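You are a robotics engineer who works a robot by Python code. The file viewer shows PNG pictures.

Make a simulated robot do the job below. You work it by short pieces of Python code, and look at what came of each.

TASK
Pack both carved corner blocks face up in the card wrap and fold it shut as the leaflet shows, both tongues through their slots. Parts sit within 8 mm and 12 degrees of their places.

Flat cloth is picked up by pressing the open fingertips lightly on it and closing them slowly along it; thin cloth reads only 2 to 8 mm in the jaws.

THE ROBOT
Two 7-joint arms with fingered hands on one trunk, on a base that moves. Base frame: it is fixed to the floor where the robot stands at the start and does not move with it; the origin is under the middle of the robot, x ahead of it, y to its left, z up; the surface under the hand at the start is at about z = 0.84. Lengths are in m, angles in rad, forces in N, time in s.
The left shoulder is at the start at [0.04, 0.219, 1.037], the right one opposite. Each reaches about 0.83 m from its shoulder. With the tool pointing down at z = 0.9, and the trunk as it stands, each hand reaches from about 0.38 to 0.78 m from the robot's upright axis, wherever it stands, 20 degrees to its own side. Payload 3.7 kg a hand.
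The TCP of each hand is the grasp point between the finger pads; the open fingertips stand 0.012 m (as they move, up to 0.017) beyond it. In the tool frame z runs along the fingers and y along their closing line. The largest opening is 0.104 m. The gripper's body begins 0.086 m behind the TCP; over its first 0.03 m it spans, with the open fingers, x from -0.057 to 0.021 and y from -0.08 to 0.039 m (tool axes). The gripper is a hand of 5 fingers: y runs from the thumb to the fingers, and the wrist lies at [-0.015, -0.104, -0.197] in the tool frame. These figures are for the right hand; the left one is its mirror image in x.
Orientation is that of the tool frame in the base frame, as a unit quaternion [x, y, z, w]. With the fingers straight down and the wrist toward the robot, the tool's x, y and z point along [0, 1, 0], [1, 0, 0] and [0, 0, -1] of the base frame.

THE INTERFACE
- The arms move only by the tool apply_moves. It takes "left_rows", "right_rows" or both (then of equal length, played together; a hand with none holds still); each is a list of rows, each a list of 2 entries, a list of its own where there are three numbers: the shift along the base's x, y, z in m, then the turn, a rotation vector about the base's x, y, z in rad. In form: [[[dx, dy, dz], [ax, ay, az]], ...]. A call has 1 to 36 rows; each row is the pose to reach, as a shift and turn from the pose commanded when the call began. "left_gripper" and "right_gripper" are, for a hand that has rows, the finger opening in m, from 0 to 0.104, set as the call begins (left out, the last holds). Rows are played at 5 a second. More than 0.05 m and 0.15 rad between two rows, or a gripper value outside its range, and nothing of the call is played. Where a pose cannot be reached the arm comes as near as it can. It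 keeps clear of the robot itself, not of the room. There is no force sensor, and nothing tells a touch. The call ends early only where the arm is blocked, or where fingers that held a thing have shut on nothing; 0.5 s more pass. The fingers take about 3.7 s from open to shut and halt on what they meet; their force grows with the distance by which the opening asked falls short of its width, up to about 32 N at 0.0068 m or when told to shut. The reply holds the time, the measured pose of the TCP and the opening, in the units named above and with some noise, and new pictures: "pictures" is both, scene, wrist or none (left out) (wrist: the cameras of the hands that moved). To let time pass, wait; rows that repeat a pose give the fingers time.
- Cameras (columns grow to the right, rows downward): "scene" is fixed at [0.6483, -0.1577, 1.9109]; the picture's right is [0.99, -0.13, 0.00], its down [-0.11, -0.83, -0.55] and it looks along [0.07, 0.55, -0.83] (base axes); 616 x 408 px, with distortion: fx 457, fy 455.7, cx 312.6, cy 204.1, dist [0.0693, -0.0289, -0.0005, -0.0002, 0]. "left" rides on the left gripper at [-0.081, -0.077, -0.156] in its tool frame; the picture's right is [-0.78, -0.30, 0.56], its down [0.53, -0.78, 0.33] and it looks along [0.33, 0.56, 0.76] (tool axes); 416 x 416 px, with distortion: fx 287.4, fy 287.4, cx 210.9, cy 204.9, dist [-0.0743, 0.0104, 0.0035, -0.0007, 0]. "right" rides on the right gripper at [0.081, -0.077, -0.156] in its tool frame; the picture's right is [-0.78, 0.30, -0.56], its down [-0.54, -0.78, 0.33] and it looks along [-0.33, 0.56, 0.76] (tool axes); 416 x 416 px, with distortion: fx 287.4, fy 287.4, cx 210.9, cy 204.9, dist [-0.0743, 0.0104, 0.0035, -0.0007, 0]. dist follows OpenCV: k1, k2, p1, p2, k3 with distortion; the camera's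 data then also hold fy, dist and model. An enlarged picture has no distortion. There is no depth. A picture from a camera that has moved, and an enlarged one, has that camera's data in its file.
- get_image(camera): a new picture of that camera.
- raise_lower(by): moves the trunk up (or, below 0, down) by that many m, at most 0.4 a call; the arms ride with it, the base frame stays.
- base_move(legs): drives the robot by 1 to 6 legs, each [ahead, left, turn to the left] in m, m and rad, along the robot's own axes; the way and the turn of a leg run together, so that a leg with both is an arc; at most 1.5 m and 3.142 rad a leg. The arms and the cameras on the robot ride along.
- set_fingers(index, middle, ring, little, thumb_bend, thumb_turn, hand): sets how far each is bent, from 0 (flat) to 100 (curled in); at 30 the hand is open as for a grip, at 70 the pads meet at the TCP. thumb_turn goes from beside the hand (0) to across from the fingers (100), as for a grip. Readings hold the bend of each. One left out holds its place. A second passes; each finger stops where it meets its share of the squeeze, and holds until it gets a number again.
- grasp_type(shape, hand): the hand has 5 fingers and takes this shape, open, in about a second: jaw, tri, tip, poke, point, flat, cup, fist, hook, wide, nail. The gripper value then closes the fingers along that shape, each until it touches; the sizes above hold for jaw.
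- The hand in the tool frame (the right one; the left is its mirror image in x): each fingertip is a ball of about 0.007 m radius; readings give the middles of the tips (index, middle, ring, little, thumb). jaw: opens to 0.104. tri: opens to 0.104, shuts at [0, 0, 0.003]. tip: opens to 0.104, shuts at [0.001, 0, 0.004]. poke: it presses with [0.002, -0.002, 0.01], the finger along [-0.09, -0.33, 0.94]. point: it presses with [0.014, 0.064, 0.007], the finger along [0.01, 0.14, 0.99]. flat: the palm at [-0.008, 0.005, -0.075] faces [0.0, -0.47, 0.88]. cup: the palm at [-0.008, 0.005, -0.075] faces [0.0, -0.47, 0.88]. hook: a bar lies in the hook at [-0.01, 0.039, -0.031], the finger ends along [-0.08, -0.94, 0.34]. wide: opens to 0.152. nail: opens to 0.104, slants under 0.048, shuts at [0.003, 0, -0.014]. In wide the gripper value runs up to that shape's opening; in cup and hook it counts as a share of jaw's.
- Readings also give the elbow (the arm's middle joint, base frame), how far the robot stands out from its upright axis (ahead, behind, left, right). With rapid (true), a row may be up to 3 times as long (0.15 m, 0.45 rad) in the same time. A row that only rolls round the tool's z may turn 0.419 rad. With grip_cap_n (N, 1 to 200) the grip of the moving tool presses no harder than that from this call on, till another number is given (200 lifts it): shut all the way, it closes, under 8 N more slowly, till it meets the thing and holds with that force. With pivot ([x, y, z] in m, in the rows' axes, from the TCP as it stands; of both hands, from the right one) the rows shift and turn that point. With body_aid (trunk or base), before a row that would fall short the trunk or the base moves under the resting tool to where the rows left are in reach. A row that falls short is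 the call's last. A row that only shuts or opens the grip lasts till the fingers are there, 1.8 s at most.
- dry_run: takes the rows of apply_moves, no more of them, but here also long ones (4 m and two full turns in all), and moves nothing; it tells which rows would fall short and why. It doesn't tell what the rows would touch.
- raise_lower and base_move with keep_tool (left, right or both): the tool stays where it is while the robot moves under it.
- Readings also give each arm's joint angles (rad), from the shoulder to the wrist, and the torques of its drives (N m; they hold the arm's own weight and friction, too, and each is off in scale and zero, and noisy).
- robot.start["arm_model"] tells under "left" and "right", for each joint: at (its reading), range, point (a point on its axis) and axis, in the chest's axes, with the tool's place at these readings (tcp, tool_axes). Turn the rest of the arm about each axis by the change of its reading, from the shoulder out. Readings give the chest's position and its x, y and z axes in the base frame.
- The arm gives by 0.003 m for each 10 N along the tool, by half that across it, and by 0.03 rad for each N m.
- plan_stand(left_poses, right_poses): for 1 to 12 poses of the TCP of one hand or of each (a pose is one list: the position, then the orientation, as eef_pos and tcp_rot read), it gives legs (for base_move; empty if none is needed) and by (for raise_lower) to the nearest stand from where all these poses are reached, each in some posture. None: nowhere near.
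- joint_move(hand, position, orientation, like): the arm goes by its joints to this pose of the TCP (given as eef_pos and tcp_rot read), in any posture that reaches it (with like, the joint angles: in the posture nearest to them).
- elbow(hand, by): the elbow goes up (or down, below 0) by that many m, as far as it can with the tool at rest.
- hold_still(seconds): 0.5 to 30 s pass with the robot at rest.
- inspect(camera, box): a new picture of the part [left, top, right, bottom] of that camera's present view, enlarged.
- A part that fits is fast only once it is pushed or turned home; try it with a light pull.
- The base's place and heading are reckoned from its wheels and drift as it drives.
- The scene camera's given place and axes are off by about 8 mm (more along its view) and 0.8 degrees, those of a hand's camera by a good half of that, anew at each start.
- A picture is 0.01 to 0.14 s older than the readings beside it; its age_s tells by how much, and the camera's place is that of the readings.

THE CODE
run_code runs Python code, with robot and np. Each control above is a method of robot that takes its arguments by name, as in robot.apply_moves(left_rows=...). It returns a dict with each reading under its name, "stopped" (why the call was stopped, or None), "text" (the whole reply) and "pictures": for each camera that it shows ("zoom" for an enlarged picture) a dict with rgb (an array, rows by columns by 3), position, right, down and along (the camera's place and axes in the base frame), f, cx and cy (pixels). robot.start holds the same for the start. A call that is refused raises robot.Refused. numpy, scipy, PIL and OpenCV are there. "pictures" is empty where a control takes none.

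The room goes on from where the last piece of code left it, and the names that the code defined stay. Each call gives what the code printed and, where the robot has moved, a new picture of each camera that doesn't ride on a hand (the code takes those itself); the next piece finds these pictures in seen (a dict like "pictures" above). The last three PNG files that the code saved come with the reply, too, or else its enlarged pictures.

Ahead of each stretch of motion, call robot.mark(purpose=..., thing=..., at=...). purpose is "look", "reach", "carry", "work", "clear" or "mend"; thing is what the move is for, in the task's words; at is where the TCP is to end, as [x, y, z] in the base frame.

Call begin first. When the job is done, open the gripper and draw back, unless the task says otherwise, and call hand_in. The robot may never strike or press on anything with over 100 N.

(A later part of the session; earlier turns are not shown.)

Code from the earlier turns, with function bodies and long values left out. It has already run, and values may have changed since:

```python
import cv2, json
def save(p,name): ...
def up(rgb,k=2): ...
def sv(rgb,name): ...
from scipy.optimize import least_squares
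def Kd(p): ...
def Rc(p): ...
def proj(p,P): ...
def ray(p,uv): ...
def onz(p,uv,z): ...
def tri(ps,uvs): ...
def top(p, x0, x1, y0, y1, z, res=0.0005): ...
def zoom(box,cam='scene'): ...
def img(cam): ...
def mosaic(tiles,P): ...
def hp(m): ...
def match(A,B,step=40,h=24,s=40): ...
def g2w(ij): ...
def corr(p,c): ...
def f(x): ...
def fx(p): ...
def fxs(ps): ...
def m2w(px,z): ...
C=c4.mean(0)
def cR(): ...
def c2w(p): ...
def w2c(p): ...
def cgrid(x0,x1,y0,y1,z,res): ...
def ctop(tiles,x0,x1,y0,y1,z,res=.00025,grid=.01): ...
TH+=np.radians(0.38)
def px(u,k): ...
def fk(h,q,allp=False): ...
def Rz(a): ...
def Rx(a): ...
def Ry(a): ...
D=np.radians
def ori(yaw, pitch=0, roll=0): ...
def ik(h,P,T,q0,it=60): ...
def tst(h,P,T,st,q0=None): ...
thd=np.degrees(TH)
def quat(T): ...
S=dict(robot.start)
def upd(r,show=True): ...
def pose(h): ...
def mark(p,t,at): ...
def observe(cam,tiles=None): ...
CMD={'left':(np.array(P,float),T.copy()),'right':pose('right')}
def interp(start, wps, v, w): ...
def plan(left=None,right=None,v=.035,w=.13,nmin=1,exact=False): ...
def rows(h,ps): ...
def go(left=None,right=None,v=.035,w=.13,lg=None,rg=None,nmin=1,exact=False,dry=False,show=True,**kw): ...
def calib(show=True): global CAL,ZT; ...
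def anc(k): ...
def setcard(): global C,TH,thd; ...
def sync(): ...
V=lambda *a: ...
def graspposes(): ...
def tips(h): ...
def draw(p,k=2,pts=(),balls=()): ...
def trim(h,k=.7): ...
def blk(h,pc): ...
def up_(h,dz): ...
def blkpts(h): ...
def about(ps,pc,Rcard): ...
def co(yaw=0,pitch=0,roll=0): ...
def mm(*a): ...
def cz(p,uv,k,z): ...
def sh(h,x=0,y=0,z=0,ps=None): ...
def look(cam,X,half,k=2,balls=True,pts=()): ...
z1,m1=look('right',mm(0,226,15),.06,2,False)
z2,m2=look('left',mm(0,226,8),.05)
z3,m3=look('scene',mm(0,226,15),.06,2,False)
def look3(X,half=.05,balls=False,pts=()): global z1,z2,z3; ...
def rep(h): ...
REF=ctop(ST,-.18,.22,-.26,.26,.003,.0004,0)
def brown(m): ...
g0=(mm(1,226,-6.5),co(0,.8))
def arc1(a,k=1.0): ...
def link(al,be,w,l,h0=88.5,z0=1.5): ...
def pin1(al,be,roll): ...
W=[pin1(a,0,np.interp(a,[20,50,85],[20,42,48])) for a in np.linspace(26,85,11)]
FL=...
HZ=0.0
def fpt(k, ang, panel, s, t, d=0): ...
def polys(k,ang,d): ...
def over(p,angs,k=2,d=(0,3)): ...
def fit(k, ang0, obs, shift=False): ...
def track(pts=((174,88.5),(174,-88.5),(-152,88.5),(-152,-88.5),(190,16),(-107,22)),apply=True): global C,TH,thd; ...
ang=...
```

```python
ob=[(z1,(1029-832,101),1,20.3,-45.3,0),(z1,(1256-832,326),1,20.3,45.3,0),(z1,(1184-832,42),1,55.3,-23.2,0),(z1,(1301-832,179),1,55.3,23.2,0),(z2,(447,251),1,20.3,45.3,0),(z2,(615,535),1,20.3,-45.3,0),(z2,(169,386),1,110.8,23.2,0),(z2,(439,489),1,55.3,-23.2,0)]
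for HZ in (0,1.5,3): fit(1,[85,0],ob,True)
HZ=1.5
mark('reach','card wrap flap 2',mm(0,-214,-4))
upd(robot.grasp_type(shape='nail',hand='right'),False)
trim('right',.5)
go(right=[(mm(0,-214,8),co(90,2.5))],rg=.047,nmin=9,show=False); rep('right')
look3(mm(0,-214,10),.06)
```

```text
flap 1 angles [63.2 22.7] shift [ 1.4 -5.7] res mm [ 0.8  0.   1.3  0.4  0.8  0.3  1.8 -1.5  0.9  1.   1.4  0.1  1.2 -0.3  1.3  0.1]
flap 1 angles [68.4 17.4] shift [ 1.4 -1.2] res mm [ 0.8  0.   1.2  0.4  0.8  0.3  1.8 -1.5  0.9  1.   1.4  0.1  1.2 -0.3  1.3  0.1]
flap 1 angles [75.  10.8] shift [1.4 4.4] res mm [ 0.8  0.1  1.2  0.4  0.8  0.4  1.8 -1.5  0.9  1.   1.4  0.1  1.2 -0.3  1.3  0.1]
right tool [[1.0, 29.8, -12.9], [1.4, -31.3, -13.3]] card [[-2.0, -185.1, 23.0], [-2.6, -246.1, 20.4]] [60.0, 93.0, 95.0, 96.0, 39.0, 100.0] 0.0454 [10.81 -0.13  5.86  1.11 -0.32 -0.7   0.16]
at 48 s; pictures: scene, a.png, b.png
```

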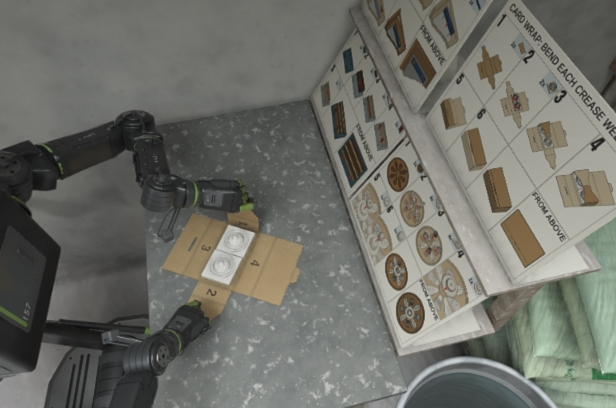

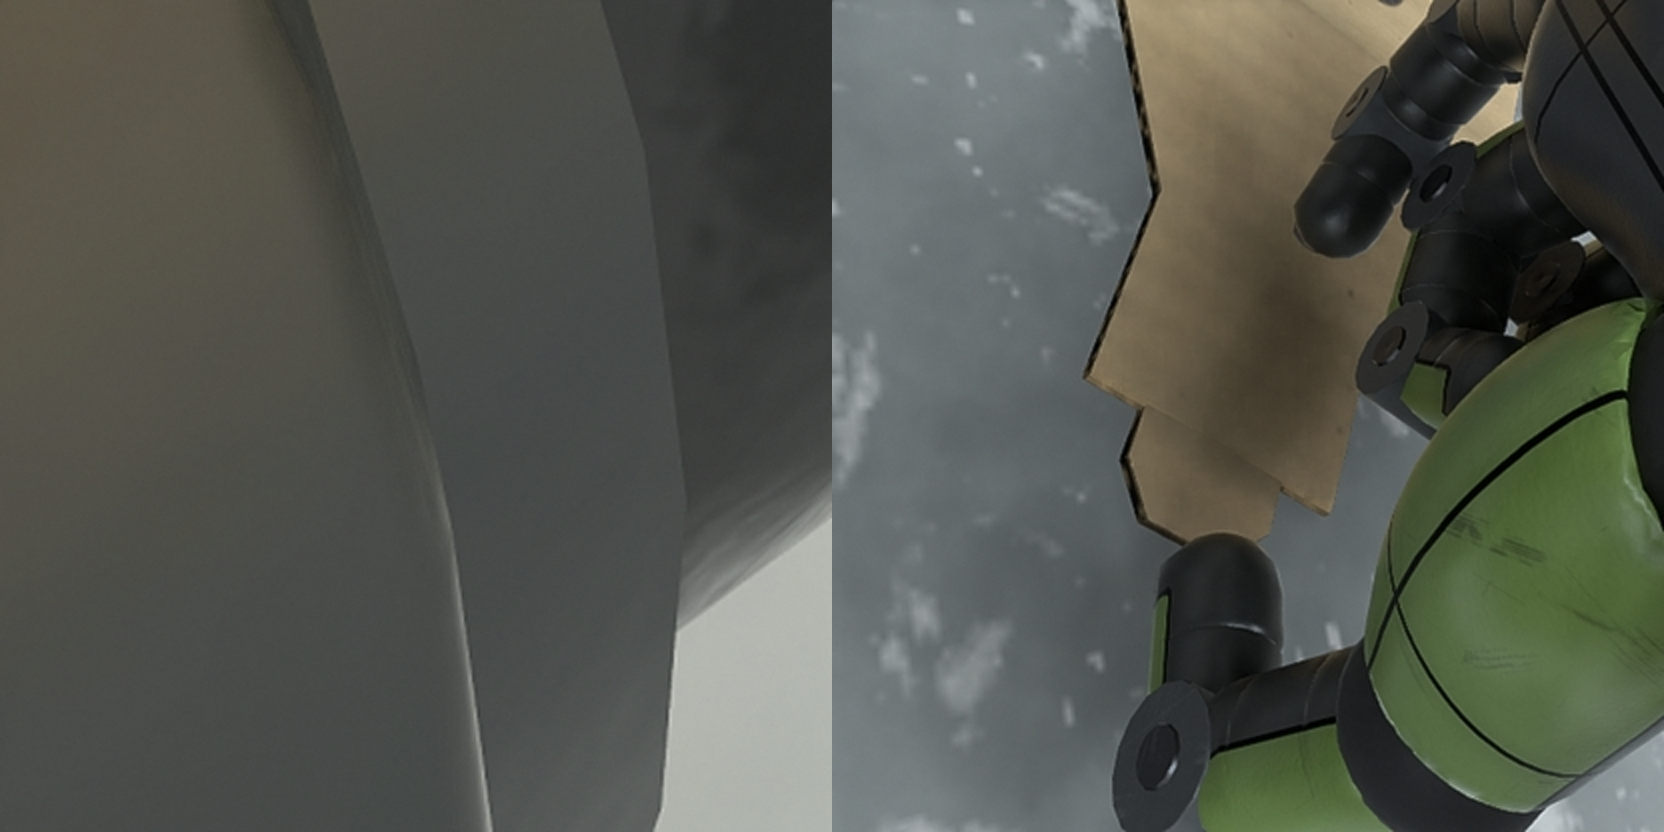

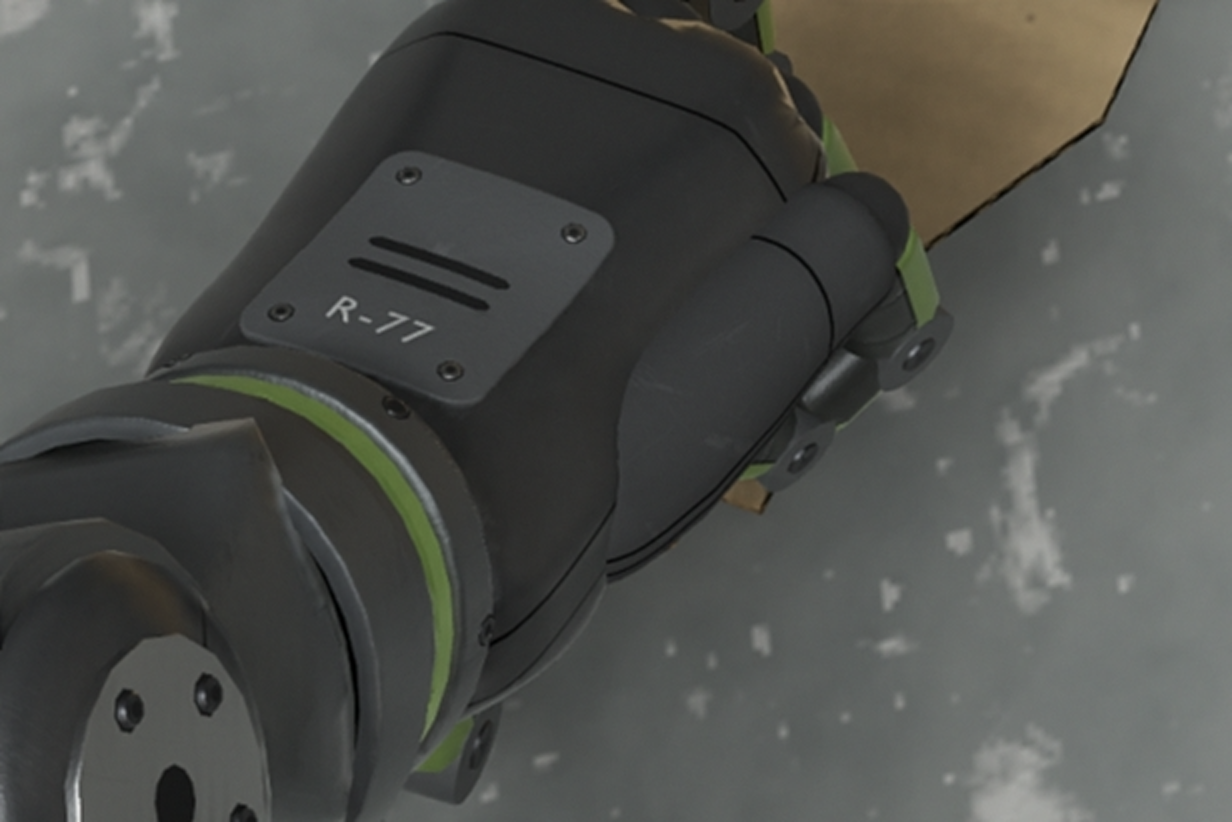

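```python
def at(h,i,pc,T,tip=None):
    tp=np.array(S[h+'_fingertips'][i]) if tip is None else np.array(tip)/1000
    return (mm(*pc)-T@tp,T)
go(right=[at('right',0,(.5,-182.5,8.8),co(90,.5))],v=.006,show=False); rep('right')
def seq(keys,n):
    keys=np.array(keys,float); t=np.linspace(0,len(keys)-1,n+1)[1:]; return np.stack([np.interp(t,np.arange(len(keys)),keys[:,k]) for k in range(keys.shape[1])],1)
W=[pin1(*a) for a in seq([(72,18,48),(88,20,48),(100,28,46),(108,40,44)],10)]
mark('work','card wrap flap 1',W[-1][0])
go(left=W,dry=True)
go(left=W,exact=True,show=False); rep('left')
look3(mm(0,40,60),.1); track(apply=False)
```

```text
right tool [[1.1, 29.9, -13.4], [1.4, -31.3, -13.3]] card [[-1.3, -182.7, 10.4], [-1.6, -243.9, 9.6]] [61.0, 93.0, 95.0, 96.0, 39.0, 100.0] 0.0444 [10.54  0.48  4.29  0.7  -0.09 -0.14  0.11]
4 rows: every row is in reach
left fingertips at the last pose, as now bent (base frame): [[0.513, 0.399, 0.935], [0.475, 0.392, 0.972], [0.476, 0.399, 0.989], [0.478, 0.404, 1.001], [0.463, 0.422, 0.935]]
  err left [26.7 58.3 44.3] 0.069
t: 50.0
left_eef_pos: [0.5207, 0.4782, 0.97]
left_tcp_rot: [0.774, 0.485, 0.348, -0.21]
left_width: 0.0258
left_shape: nail
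left_bend: [72.0, 93.0, 95.0, 96.0, 50.0, 100.0]
left_fingertips: [[-0.0023, 0.0176, -0.0139], [0.0086, -0.004, -0.0468], [0.0248, -0.0064, -0.0556], [0.0365, -0.0078, -0.0621], [-0.0024, -0.0215, -0.0153]]
left_joint angles: [1.094, 0.66, -1.141, 2.229, 0.264, -1.897, 0.33]
left_joint torques: [10.47, 1.97, 5.28, 1.23, -0.67, 0.33, 0.23]
left_elbow: [0.3113, 0.6814, 1.0269]
right_eef_pos: [0.4022, 0.227, 0.8359]
right_tcp_rot: [0.222, 0.975, 0.005, 0.001]
right_width: 0.0452
right_shape: nail
right_bend: [60.0, 93.0, 95.0, 96.0, 39.0, 100.0]
right_fingertips: [[0.001, 0.0314, -0.0144], [-0.0091, -0.0045, -0.0473], [-0.025, -0.0068, -0.0562], [-0.0362, -0.0082, -0.0618], [0.0014, -0.0313, -0.0133]]
right_joint angles: [1.489, 0.796, -1.874, 2.187, -2.131, 0.702, -2.66]
right_joint torques: [10.5, 1.12, 4.74, 0.85, -0.18, -0.35, 0.1]
right_elbow: [0.3106, -0.1531, 1.1123]
left joints allow a turn about the tool's z of: [4.014, -1.92]
trunk travel left (down, up): [-0.375, 0.096]
robot x, y, heading: [0.0304, 0.2803, 0.003]
stands out: [0.529, 0.359, 0.471, 0.503]
chest position: [0.0393, 0.2789, 1.1386]
chest axes: [[1.0, 0.0022, -0.0017], [-0.0022, 1.0, 0.0002], [0.0017, -0.0002, 1.0]]
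stopped in row 4 (left hand): the held thing left the tool; the commanded pose is now the measured one
Traceback (most recent call last):
  File "code41", line 11, in <module>
    go(left=W,exact=True,show=False); rep('left')
    ~~^^^^^^^^^^^^^^^^^^^^^^^^^^^^^^
  File "code17", line 36, in go
    if r['stopped']: print(r['text']); raise RuntimeError('stopped: '+str(r['stopped']))
                                       ^^^^^^^^^^^^^^^^^^^^^^^^^^^^^^^^^^^^^^^^^^^^^^^^^
RuntimeError: stopped: stopped in row 4 (left hand): the held thing left the tool; the commanded pose is now the measured one
at 50 s; pictures: scene
```

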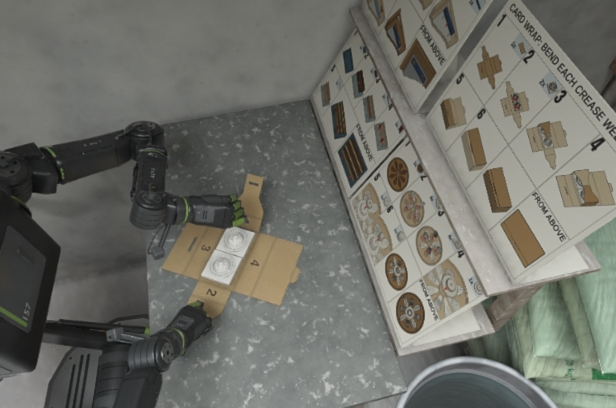

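```python
CMD['left']=pose('left')
track(); look3(mm(0,130,60),.1)
```

```text
moves [[-0.4, 0.4], [0.0, 0.0], [0.0, -0.4], [-0.4, 0.4], [-0.4, -0.4]]
card moved [-0.3 -0.1] mm 0.13 deg; n 5
at 51 s; pictures: a.png, b.png
```

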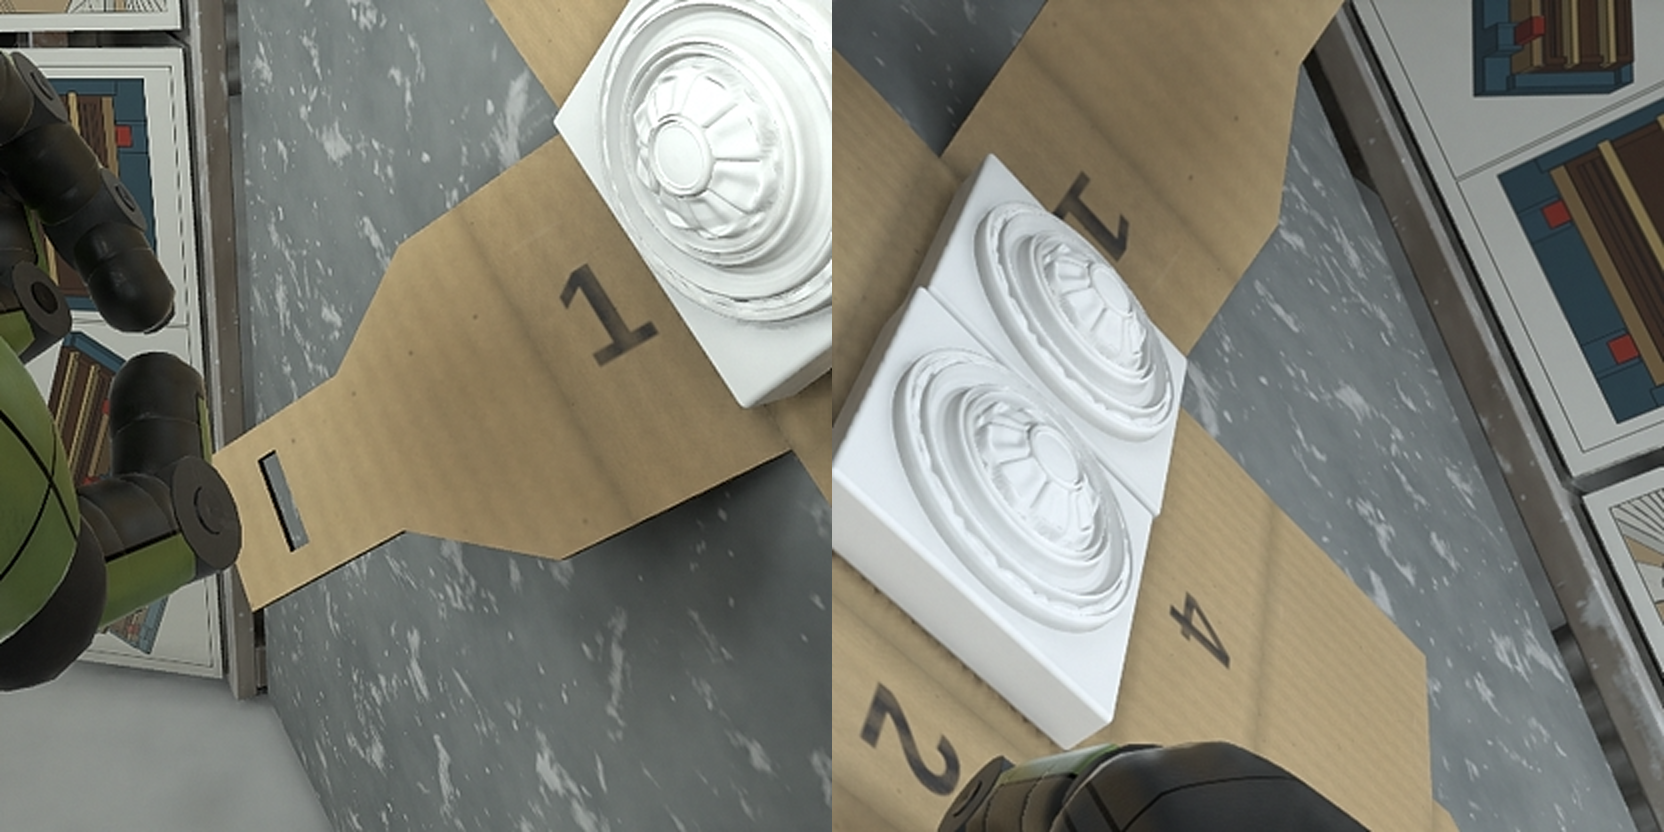

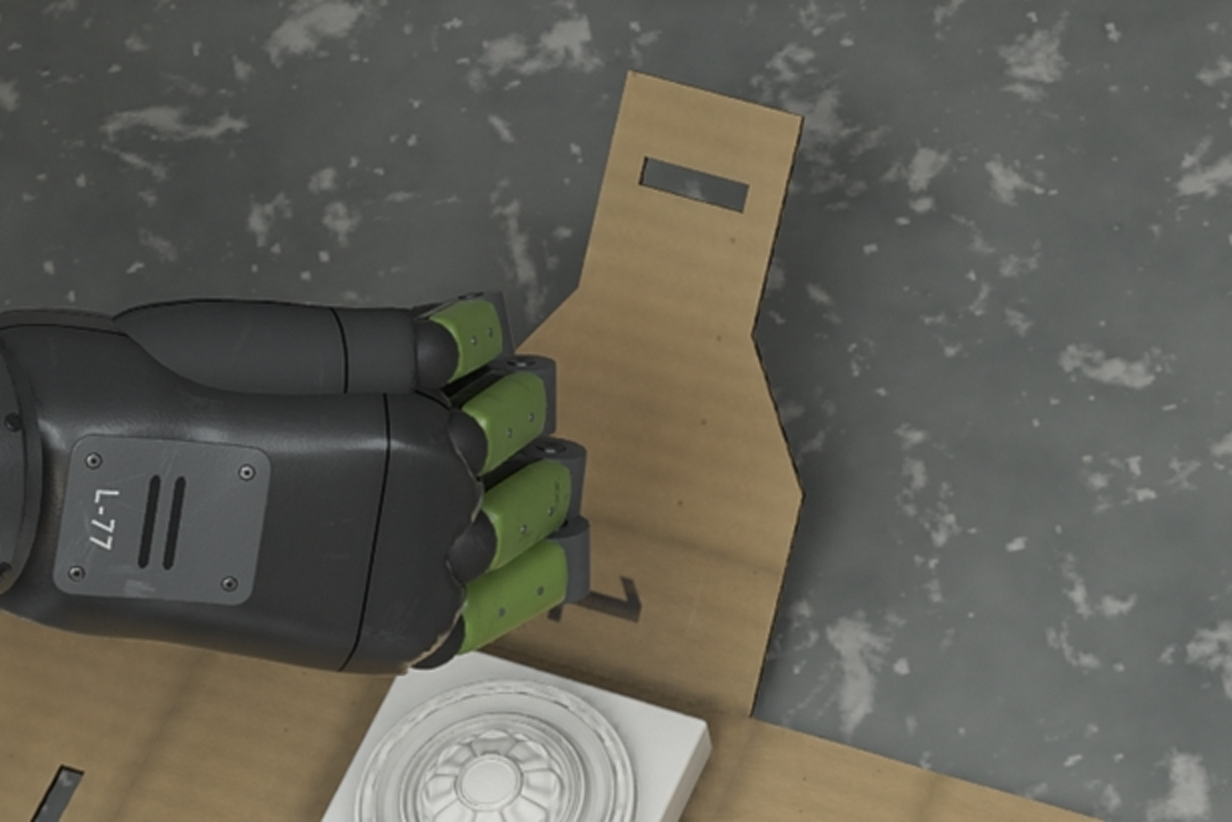

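```python
ang=fit(1,[45,0],[(z3,(629,70),1,110.8,-23.2,0),(z3,(802,117),1,110.8,23.2,0),(z3,(751,335),1,55.3,23.2,0),(z3,(802,495),1,20.3,45.3,0),(z2,(400,243),1,20.3,45.3,0),(z2,(560,560),1,20.3,-45.3,0),(z2,(253,610),1,110.8,-23.2,0),(z1,(1279-832,219),1,20.3,45.3,0)])
print(w2c(tips('left'))*1000)
```

```text
flap 1 angles [38.2  0.6] shift [ 0.5 -0.1] res mm [-0.   0.3  0.4  0.3  0.2  0.5  0.1  0.6 -0.4  1.  -0.2  0.5 -0.2  0.9  0.   0.4]
[[ 16.0553  53.2398 138.0754]
 [ -6.1203  36.3592 167.9261]
 [ -8.6928  40.6986 185.82  ]
 [-10.2199  43.7214 198.8443]
 [-23.0627  52.5956 138.4501]]
at 51 s; pictures: none, as the robot has not moved
```

```python
NT={'left':(-2.3,-1.5,-14.5),'right':(2.3,-1.5,-14.5)}
def lb(y,z_,roll,x=0): return at('left',0,(x,y,z_),co(0,0,roll),NT['left'])
W1=[lb(130,142,15),lb(200,126,-15),lb(224,100,-25),lb(220,82,-25)+(.015,),lb(206,76,-25)+(.015,)]
W2=[lb(88.5+137*np.cos(D(a)),1.5+137*np.sin(D(a)),-25 if a<70 else -25+(a-70)*.5) for a in range(36,101,8)]+[lb(45,115,-5),lb(32,90,0),lb(28,70,0)]
go(left=W1+W2,dry=True)
mark('reach','card wrap flap 1',W1[-1][0])
go(left=W1,lg=.022,show=False); rep('left')
look3(mm(0,190,85),.06)
```

```text
19 rows: every row is in reach
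left fingertips at the last pose, as now bent (base frame): [[0.512, 0.442, 0.909], [0.51, 0.457, 0.943], [0.514, 0.473, 0.951], [0.518, 0.483, 0.957], [0.495, 0.451, 0.91]]
left tool [[-1.9, 17.9, -12.2], [-3.3, -18.7, -14.7]] card [[19.3, 207.3, 72.4], [-17.3, 207.0, 75.5]] [71.0, 93.0, 95.0, 96.0, 50.0, 100.0] 0.0216 [11.09  6.38  5.7   3.1   0.53  0.67  0.09]
at 54 s; pictures: scene, a.png, b.png
```

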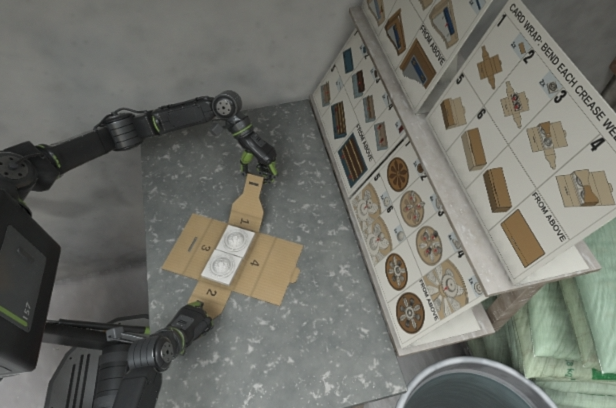

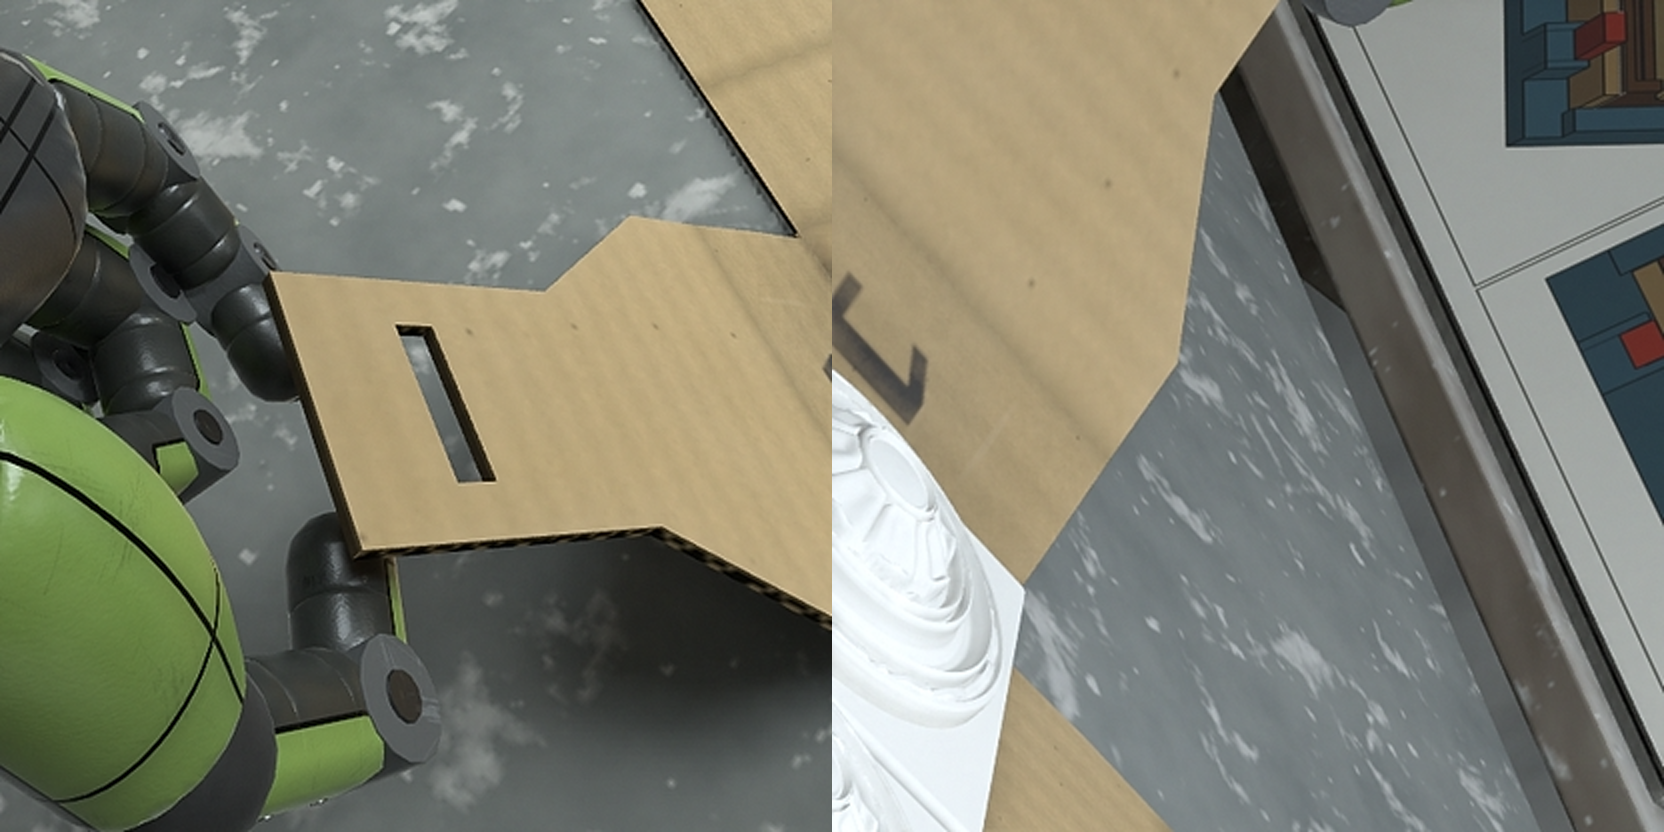

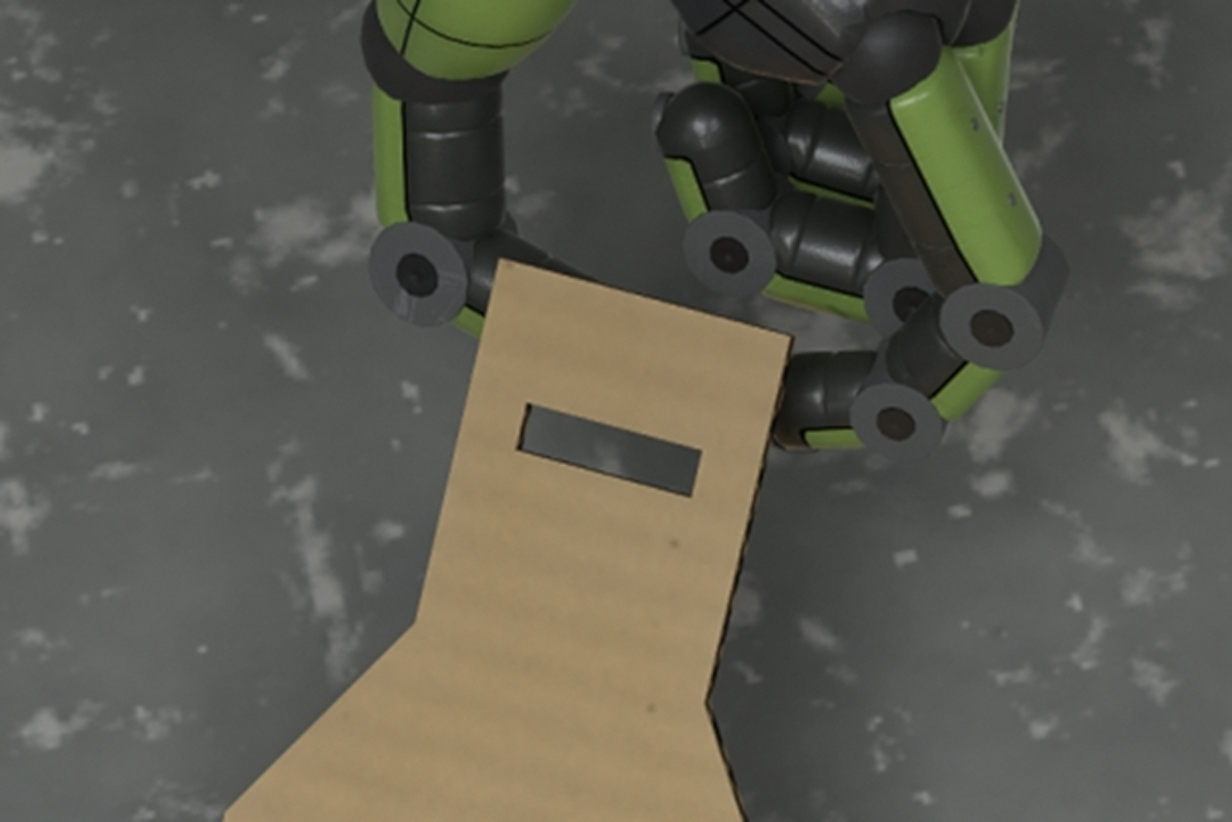

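```python
mark('work','card wrap flap 1',W2[-1][0])
go(left=W2[:-1]+[lb(30,80,0)],lg=.017,v=.02,show=False); rep('left')
look3(mm(0,40,55),.09); track(apply=False)
```

```text
left tool [[-3.4, 16.0, -14.1], [-1.8, -16.3, -14.7]] card [[16.8, 31.4, 79.7], [-15.5, 33.0, 80.2]] [73.0, 93.0, 95.0, 96.0, 50.0, 100.0] 0.0178 [ 9.71  3.69  5.44  2.04 -0.08  0.62  0.14]
  moves [[0.0, 0.0], [0.0, 0.0], [-10.4, -15.2], [0.0, 0.0], [0.0, 0.0], [0.0, 0.0]]
card moved [0. 0.] mm 0.0 deg; n 5
at 58 s; pictures: scene, a.png, b.png
```

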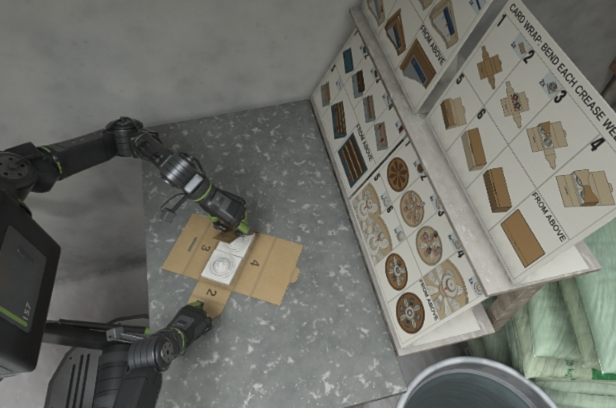

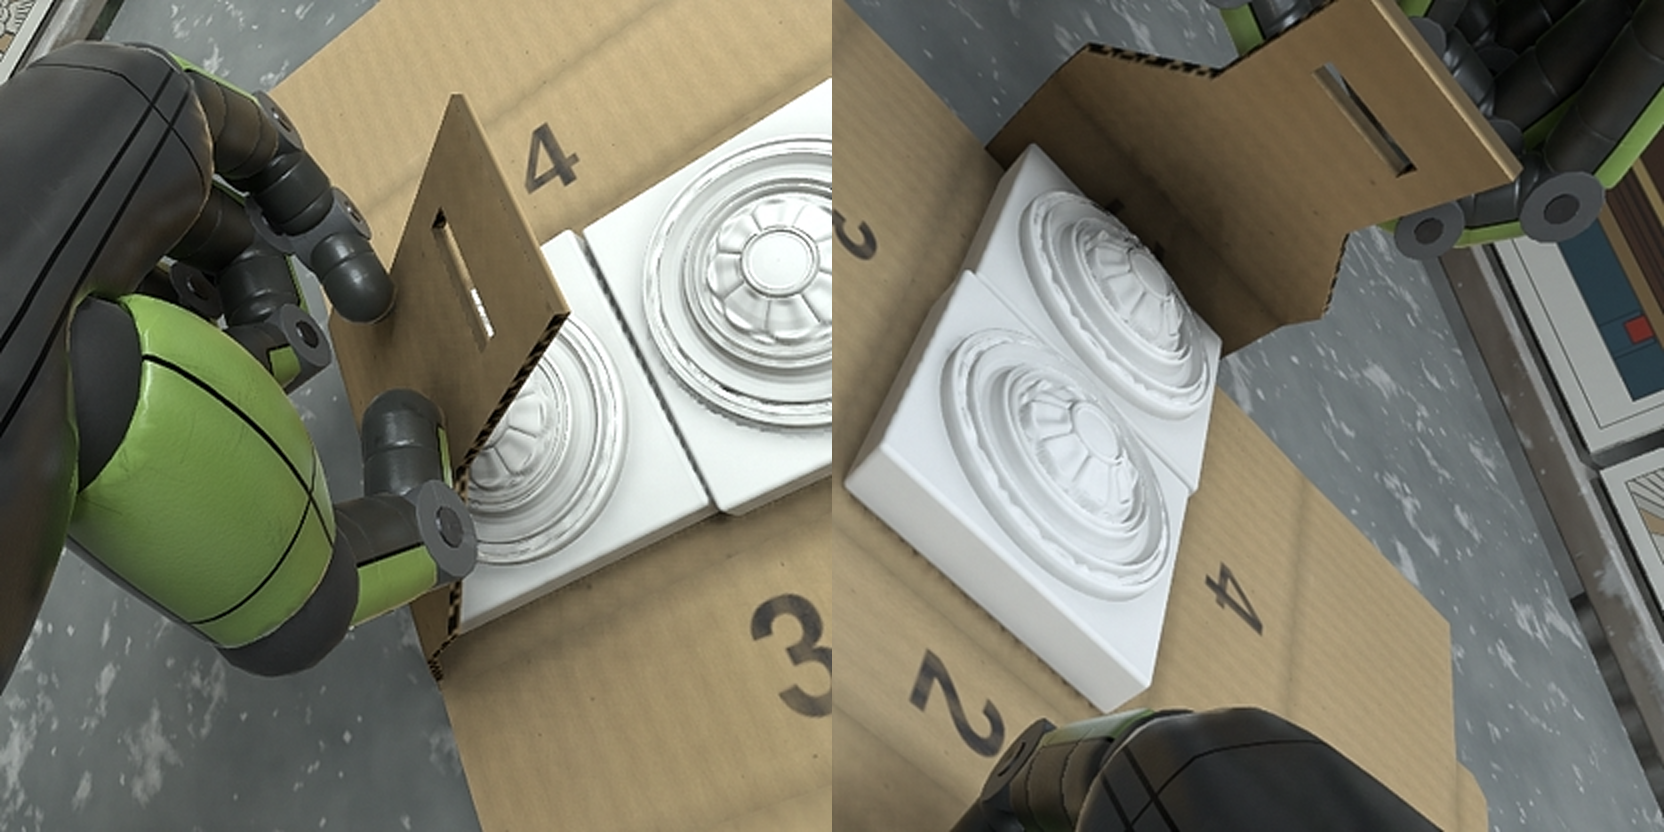

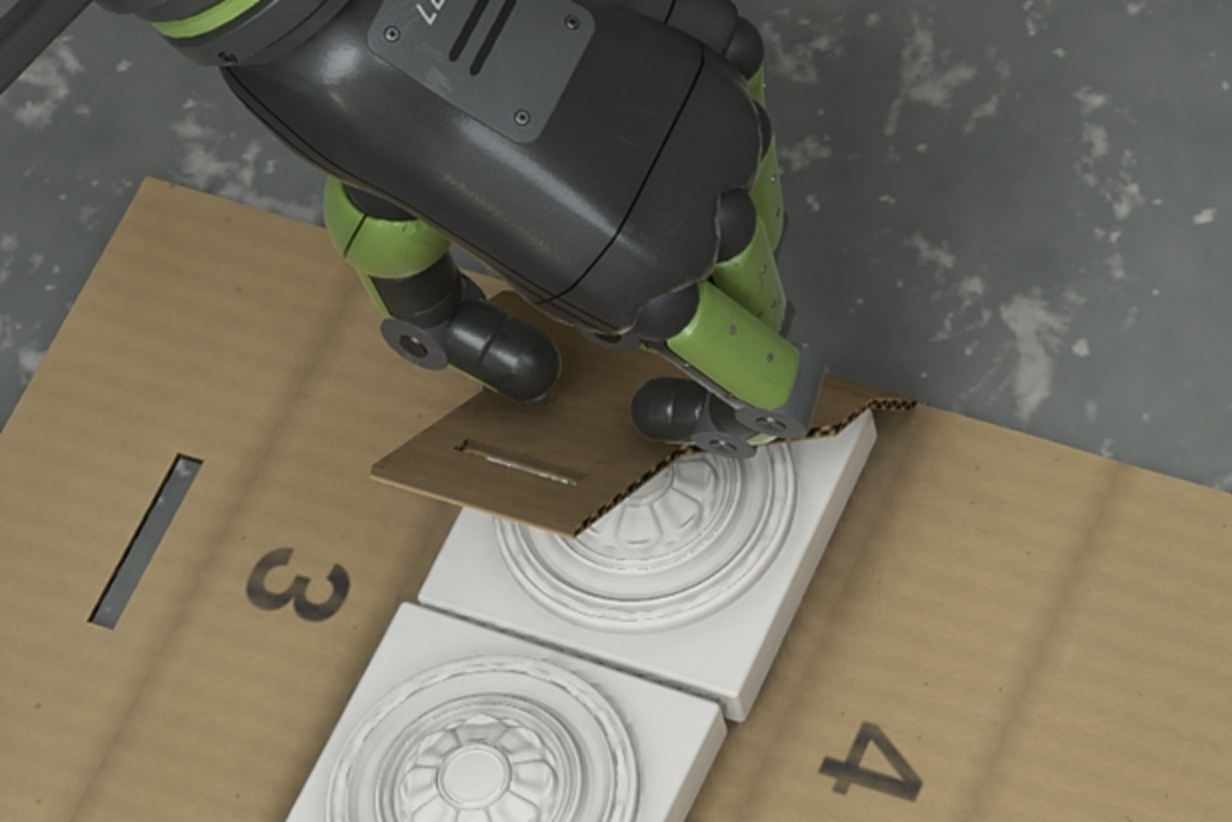

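```python
ang=fit(1,[105,30],[(z3,(371,476),1,110.8,-23.2,0),(z3,(576,537),1,110.8,23.2,0),(z2,(571,313),1,110.8,-23.2,0),(z2,(463,95),1,110.8,23.2,0),(z1,(1086-832,54),1,20.3,-45.3,0),(z1,(1212-832,80),1,55.3,-23.2,0),(z1,(1321-832,320),1,20.3,45.3,0),(z1,(1514-832,182),1,110.8,23.2,0)])
def rel(k,ang,X):
    # (s, d) of a card-frame point in the top panel's frame
    o=fpt(k,ang,1,0,0,0); e=fpt(k,ang,1,1,0,0)-o; n=fpt(k,ang,1,0,0,1)-o; return np.round([(X-o)@e,(X-o)@n],1)
print([rel(1,ang,X) for X in w2c(tips('left'))[[0,4]]*1000])
```

```text
flap 1 angles [123.4  15.2] shift [0.9 1.1] res mm [-0.2  1.2 -0.2  1.5 -0.9 -0.3 -0.4 -0.5 -1.4 -0.9  0.  -0.6  0.1 -0.4  0.7 -0.7]
[array([58.2, 12.5]), array([57.3, 14. ])]
at 58 s; pictures: none, as the robot has not moved
```

```python
trim('left',.5)
go(left=[lb(33,64,4),lb(41,48,10)],v=.008,show=False); rep('left')
look3(mm(0,35,35),.09)
```

```text
left tool [[-3.4, 16.0, -14.1], [-1.8, -17.4, -15.4]] card [[19.0, 39.9, 46.7], [-14.4, 41.3, 48.4]] [73.0, 93.0, 95.0, 96.0, 50.0, 100.0] 0.0171 [ 8.17  4.09  5.09  1.89 -0.3   0.42  0.09]
at 59 s; pictures: scene, a.png, b.png
```

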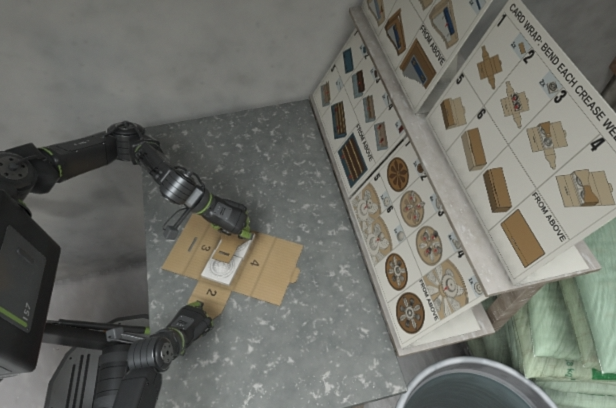

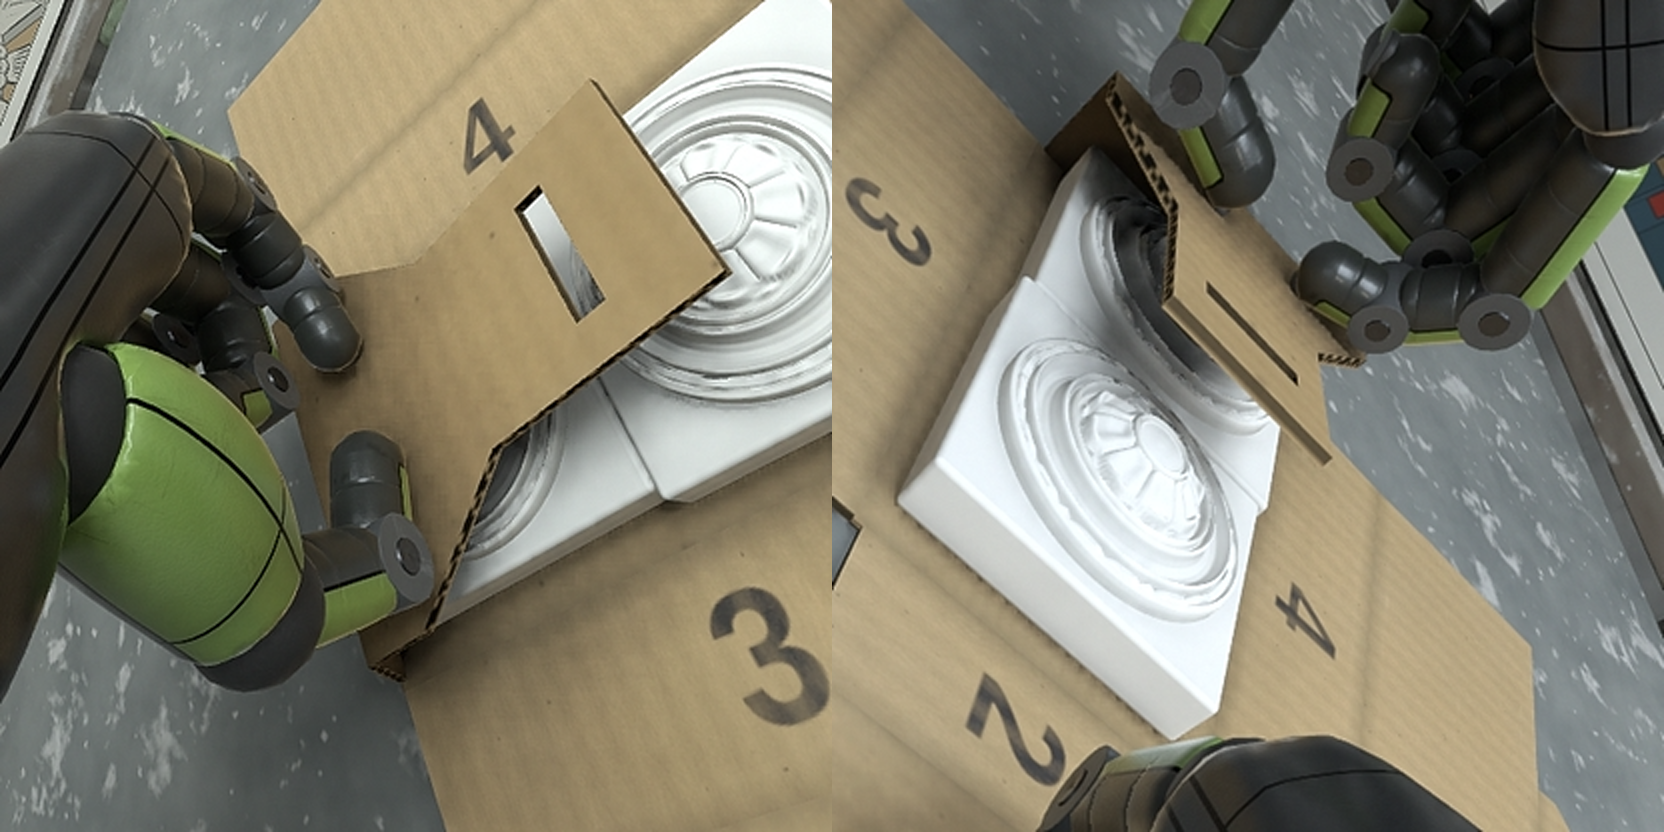

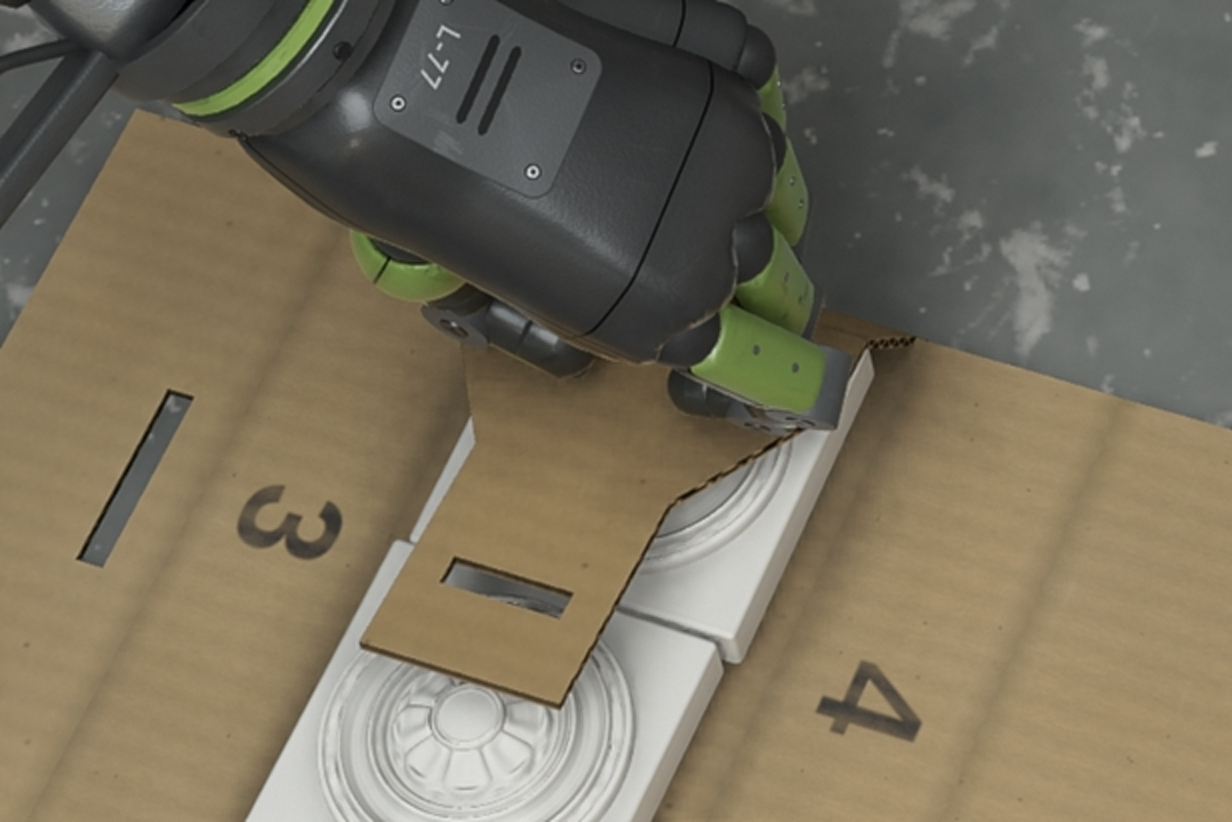

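```python
ang=fit(1,[125,40],[(z3,(361,642),1,110.8,-23.2,3),(z3,(560,703),1,110.8,23.2,3),(z2,(724,270),1,110.8,-23.2,3),(z2,(591,79),1,110.8,23.2,3),(z1,(1115-832,72),1,0,-45.3,3),(z1,(1365-832,358),1,20.3,45.3,3),(z1,(1332-832,459),1,110.8,23.2,3),(z1,(1172-832,293),1,110.8,-23.2,3)])
print([rel(1,ang,X) for X in w2c(tips('left'))[[0,4]]*1000])
```

```text
flap 1 angles [125.5  45.5] shift [1.  1.8] res mm [-0.4  0.6  0.2  1.   1.4  0.5  1.   0.1  0.9 -1.4  0.6  0.3  0.9 -0.7  0.7 -0.6]
[array([28.6, 11.7]), array([27.5, 13.6])]
at 59 s; pictures: none, as the robot has not moved
```

```python
def ballon(k,al,be,l,d=11.7): return fpt(k,[al,be],1,l,0,d)
W=[lb(*ballon(1,a,b,l)[1:],r) for a,b,l,r in seq([(125,46,28,10),(113,65,27,14),(98,83,25,18),(80,102,24,22),(62,120,23,25)],12)]
mark('work','card wrap flap 1',W[-1][0])
go(left=W,exact=True,show=False); rep('left')
look3(mm(0,55,35),.09); track(apply=False)
```

```text
left tool [[-3.4, 16.0, -14.1], [-2.5, -15.8, -14.7]] card [[18.1, 84.1, 42.7], [-13.7, 84.7, 43.8]] [73.0, 93.0, 95.0, 96.0, 50.0, 100.0] 0.0175 [ 9.81  3.19  5.58  2.59 -0.3   0.46  0.19]
  moves [[0.0, 0.0], [0.0, 0.0], [-7.6, -2.0], [0.0, 0.0], [0.0, 0.0], [0.0, 0.0]]
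card moved [0. 0.] mm 0.0 deg; n 5
at 63 s; pictures: scene, a.png, b.png
```

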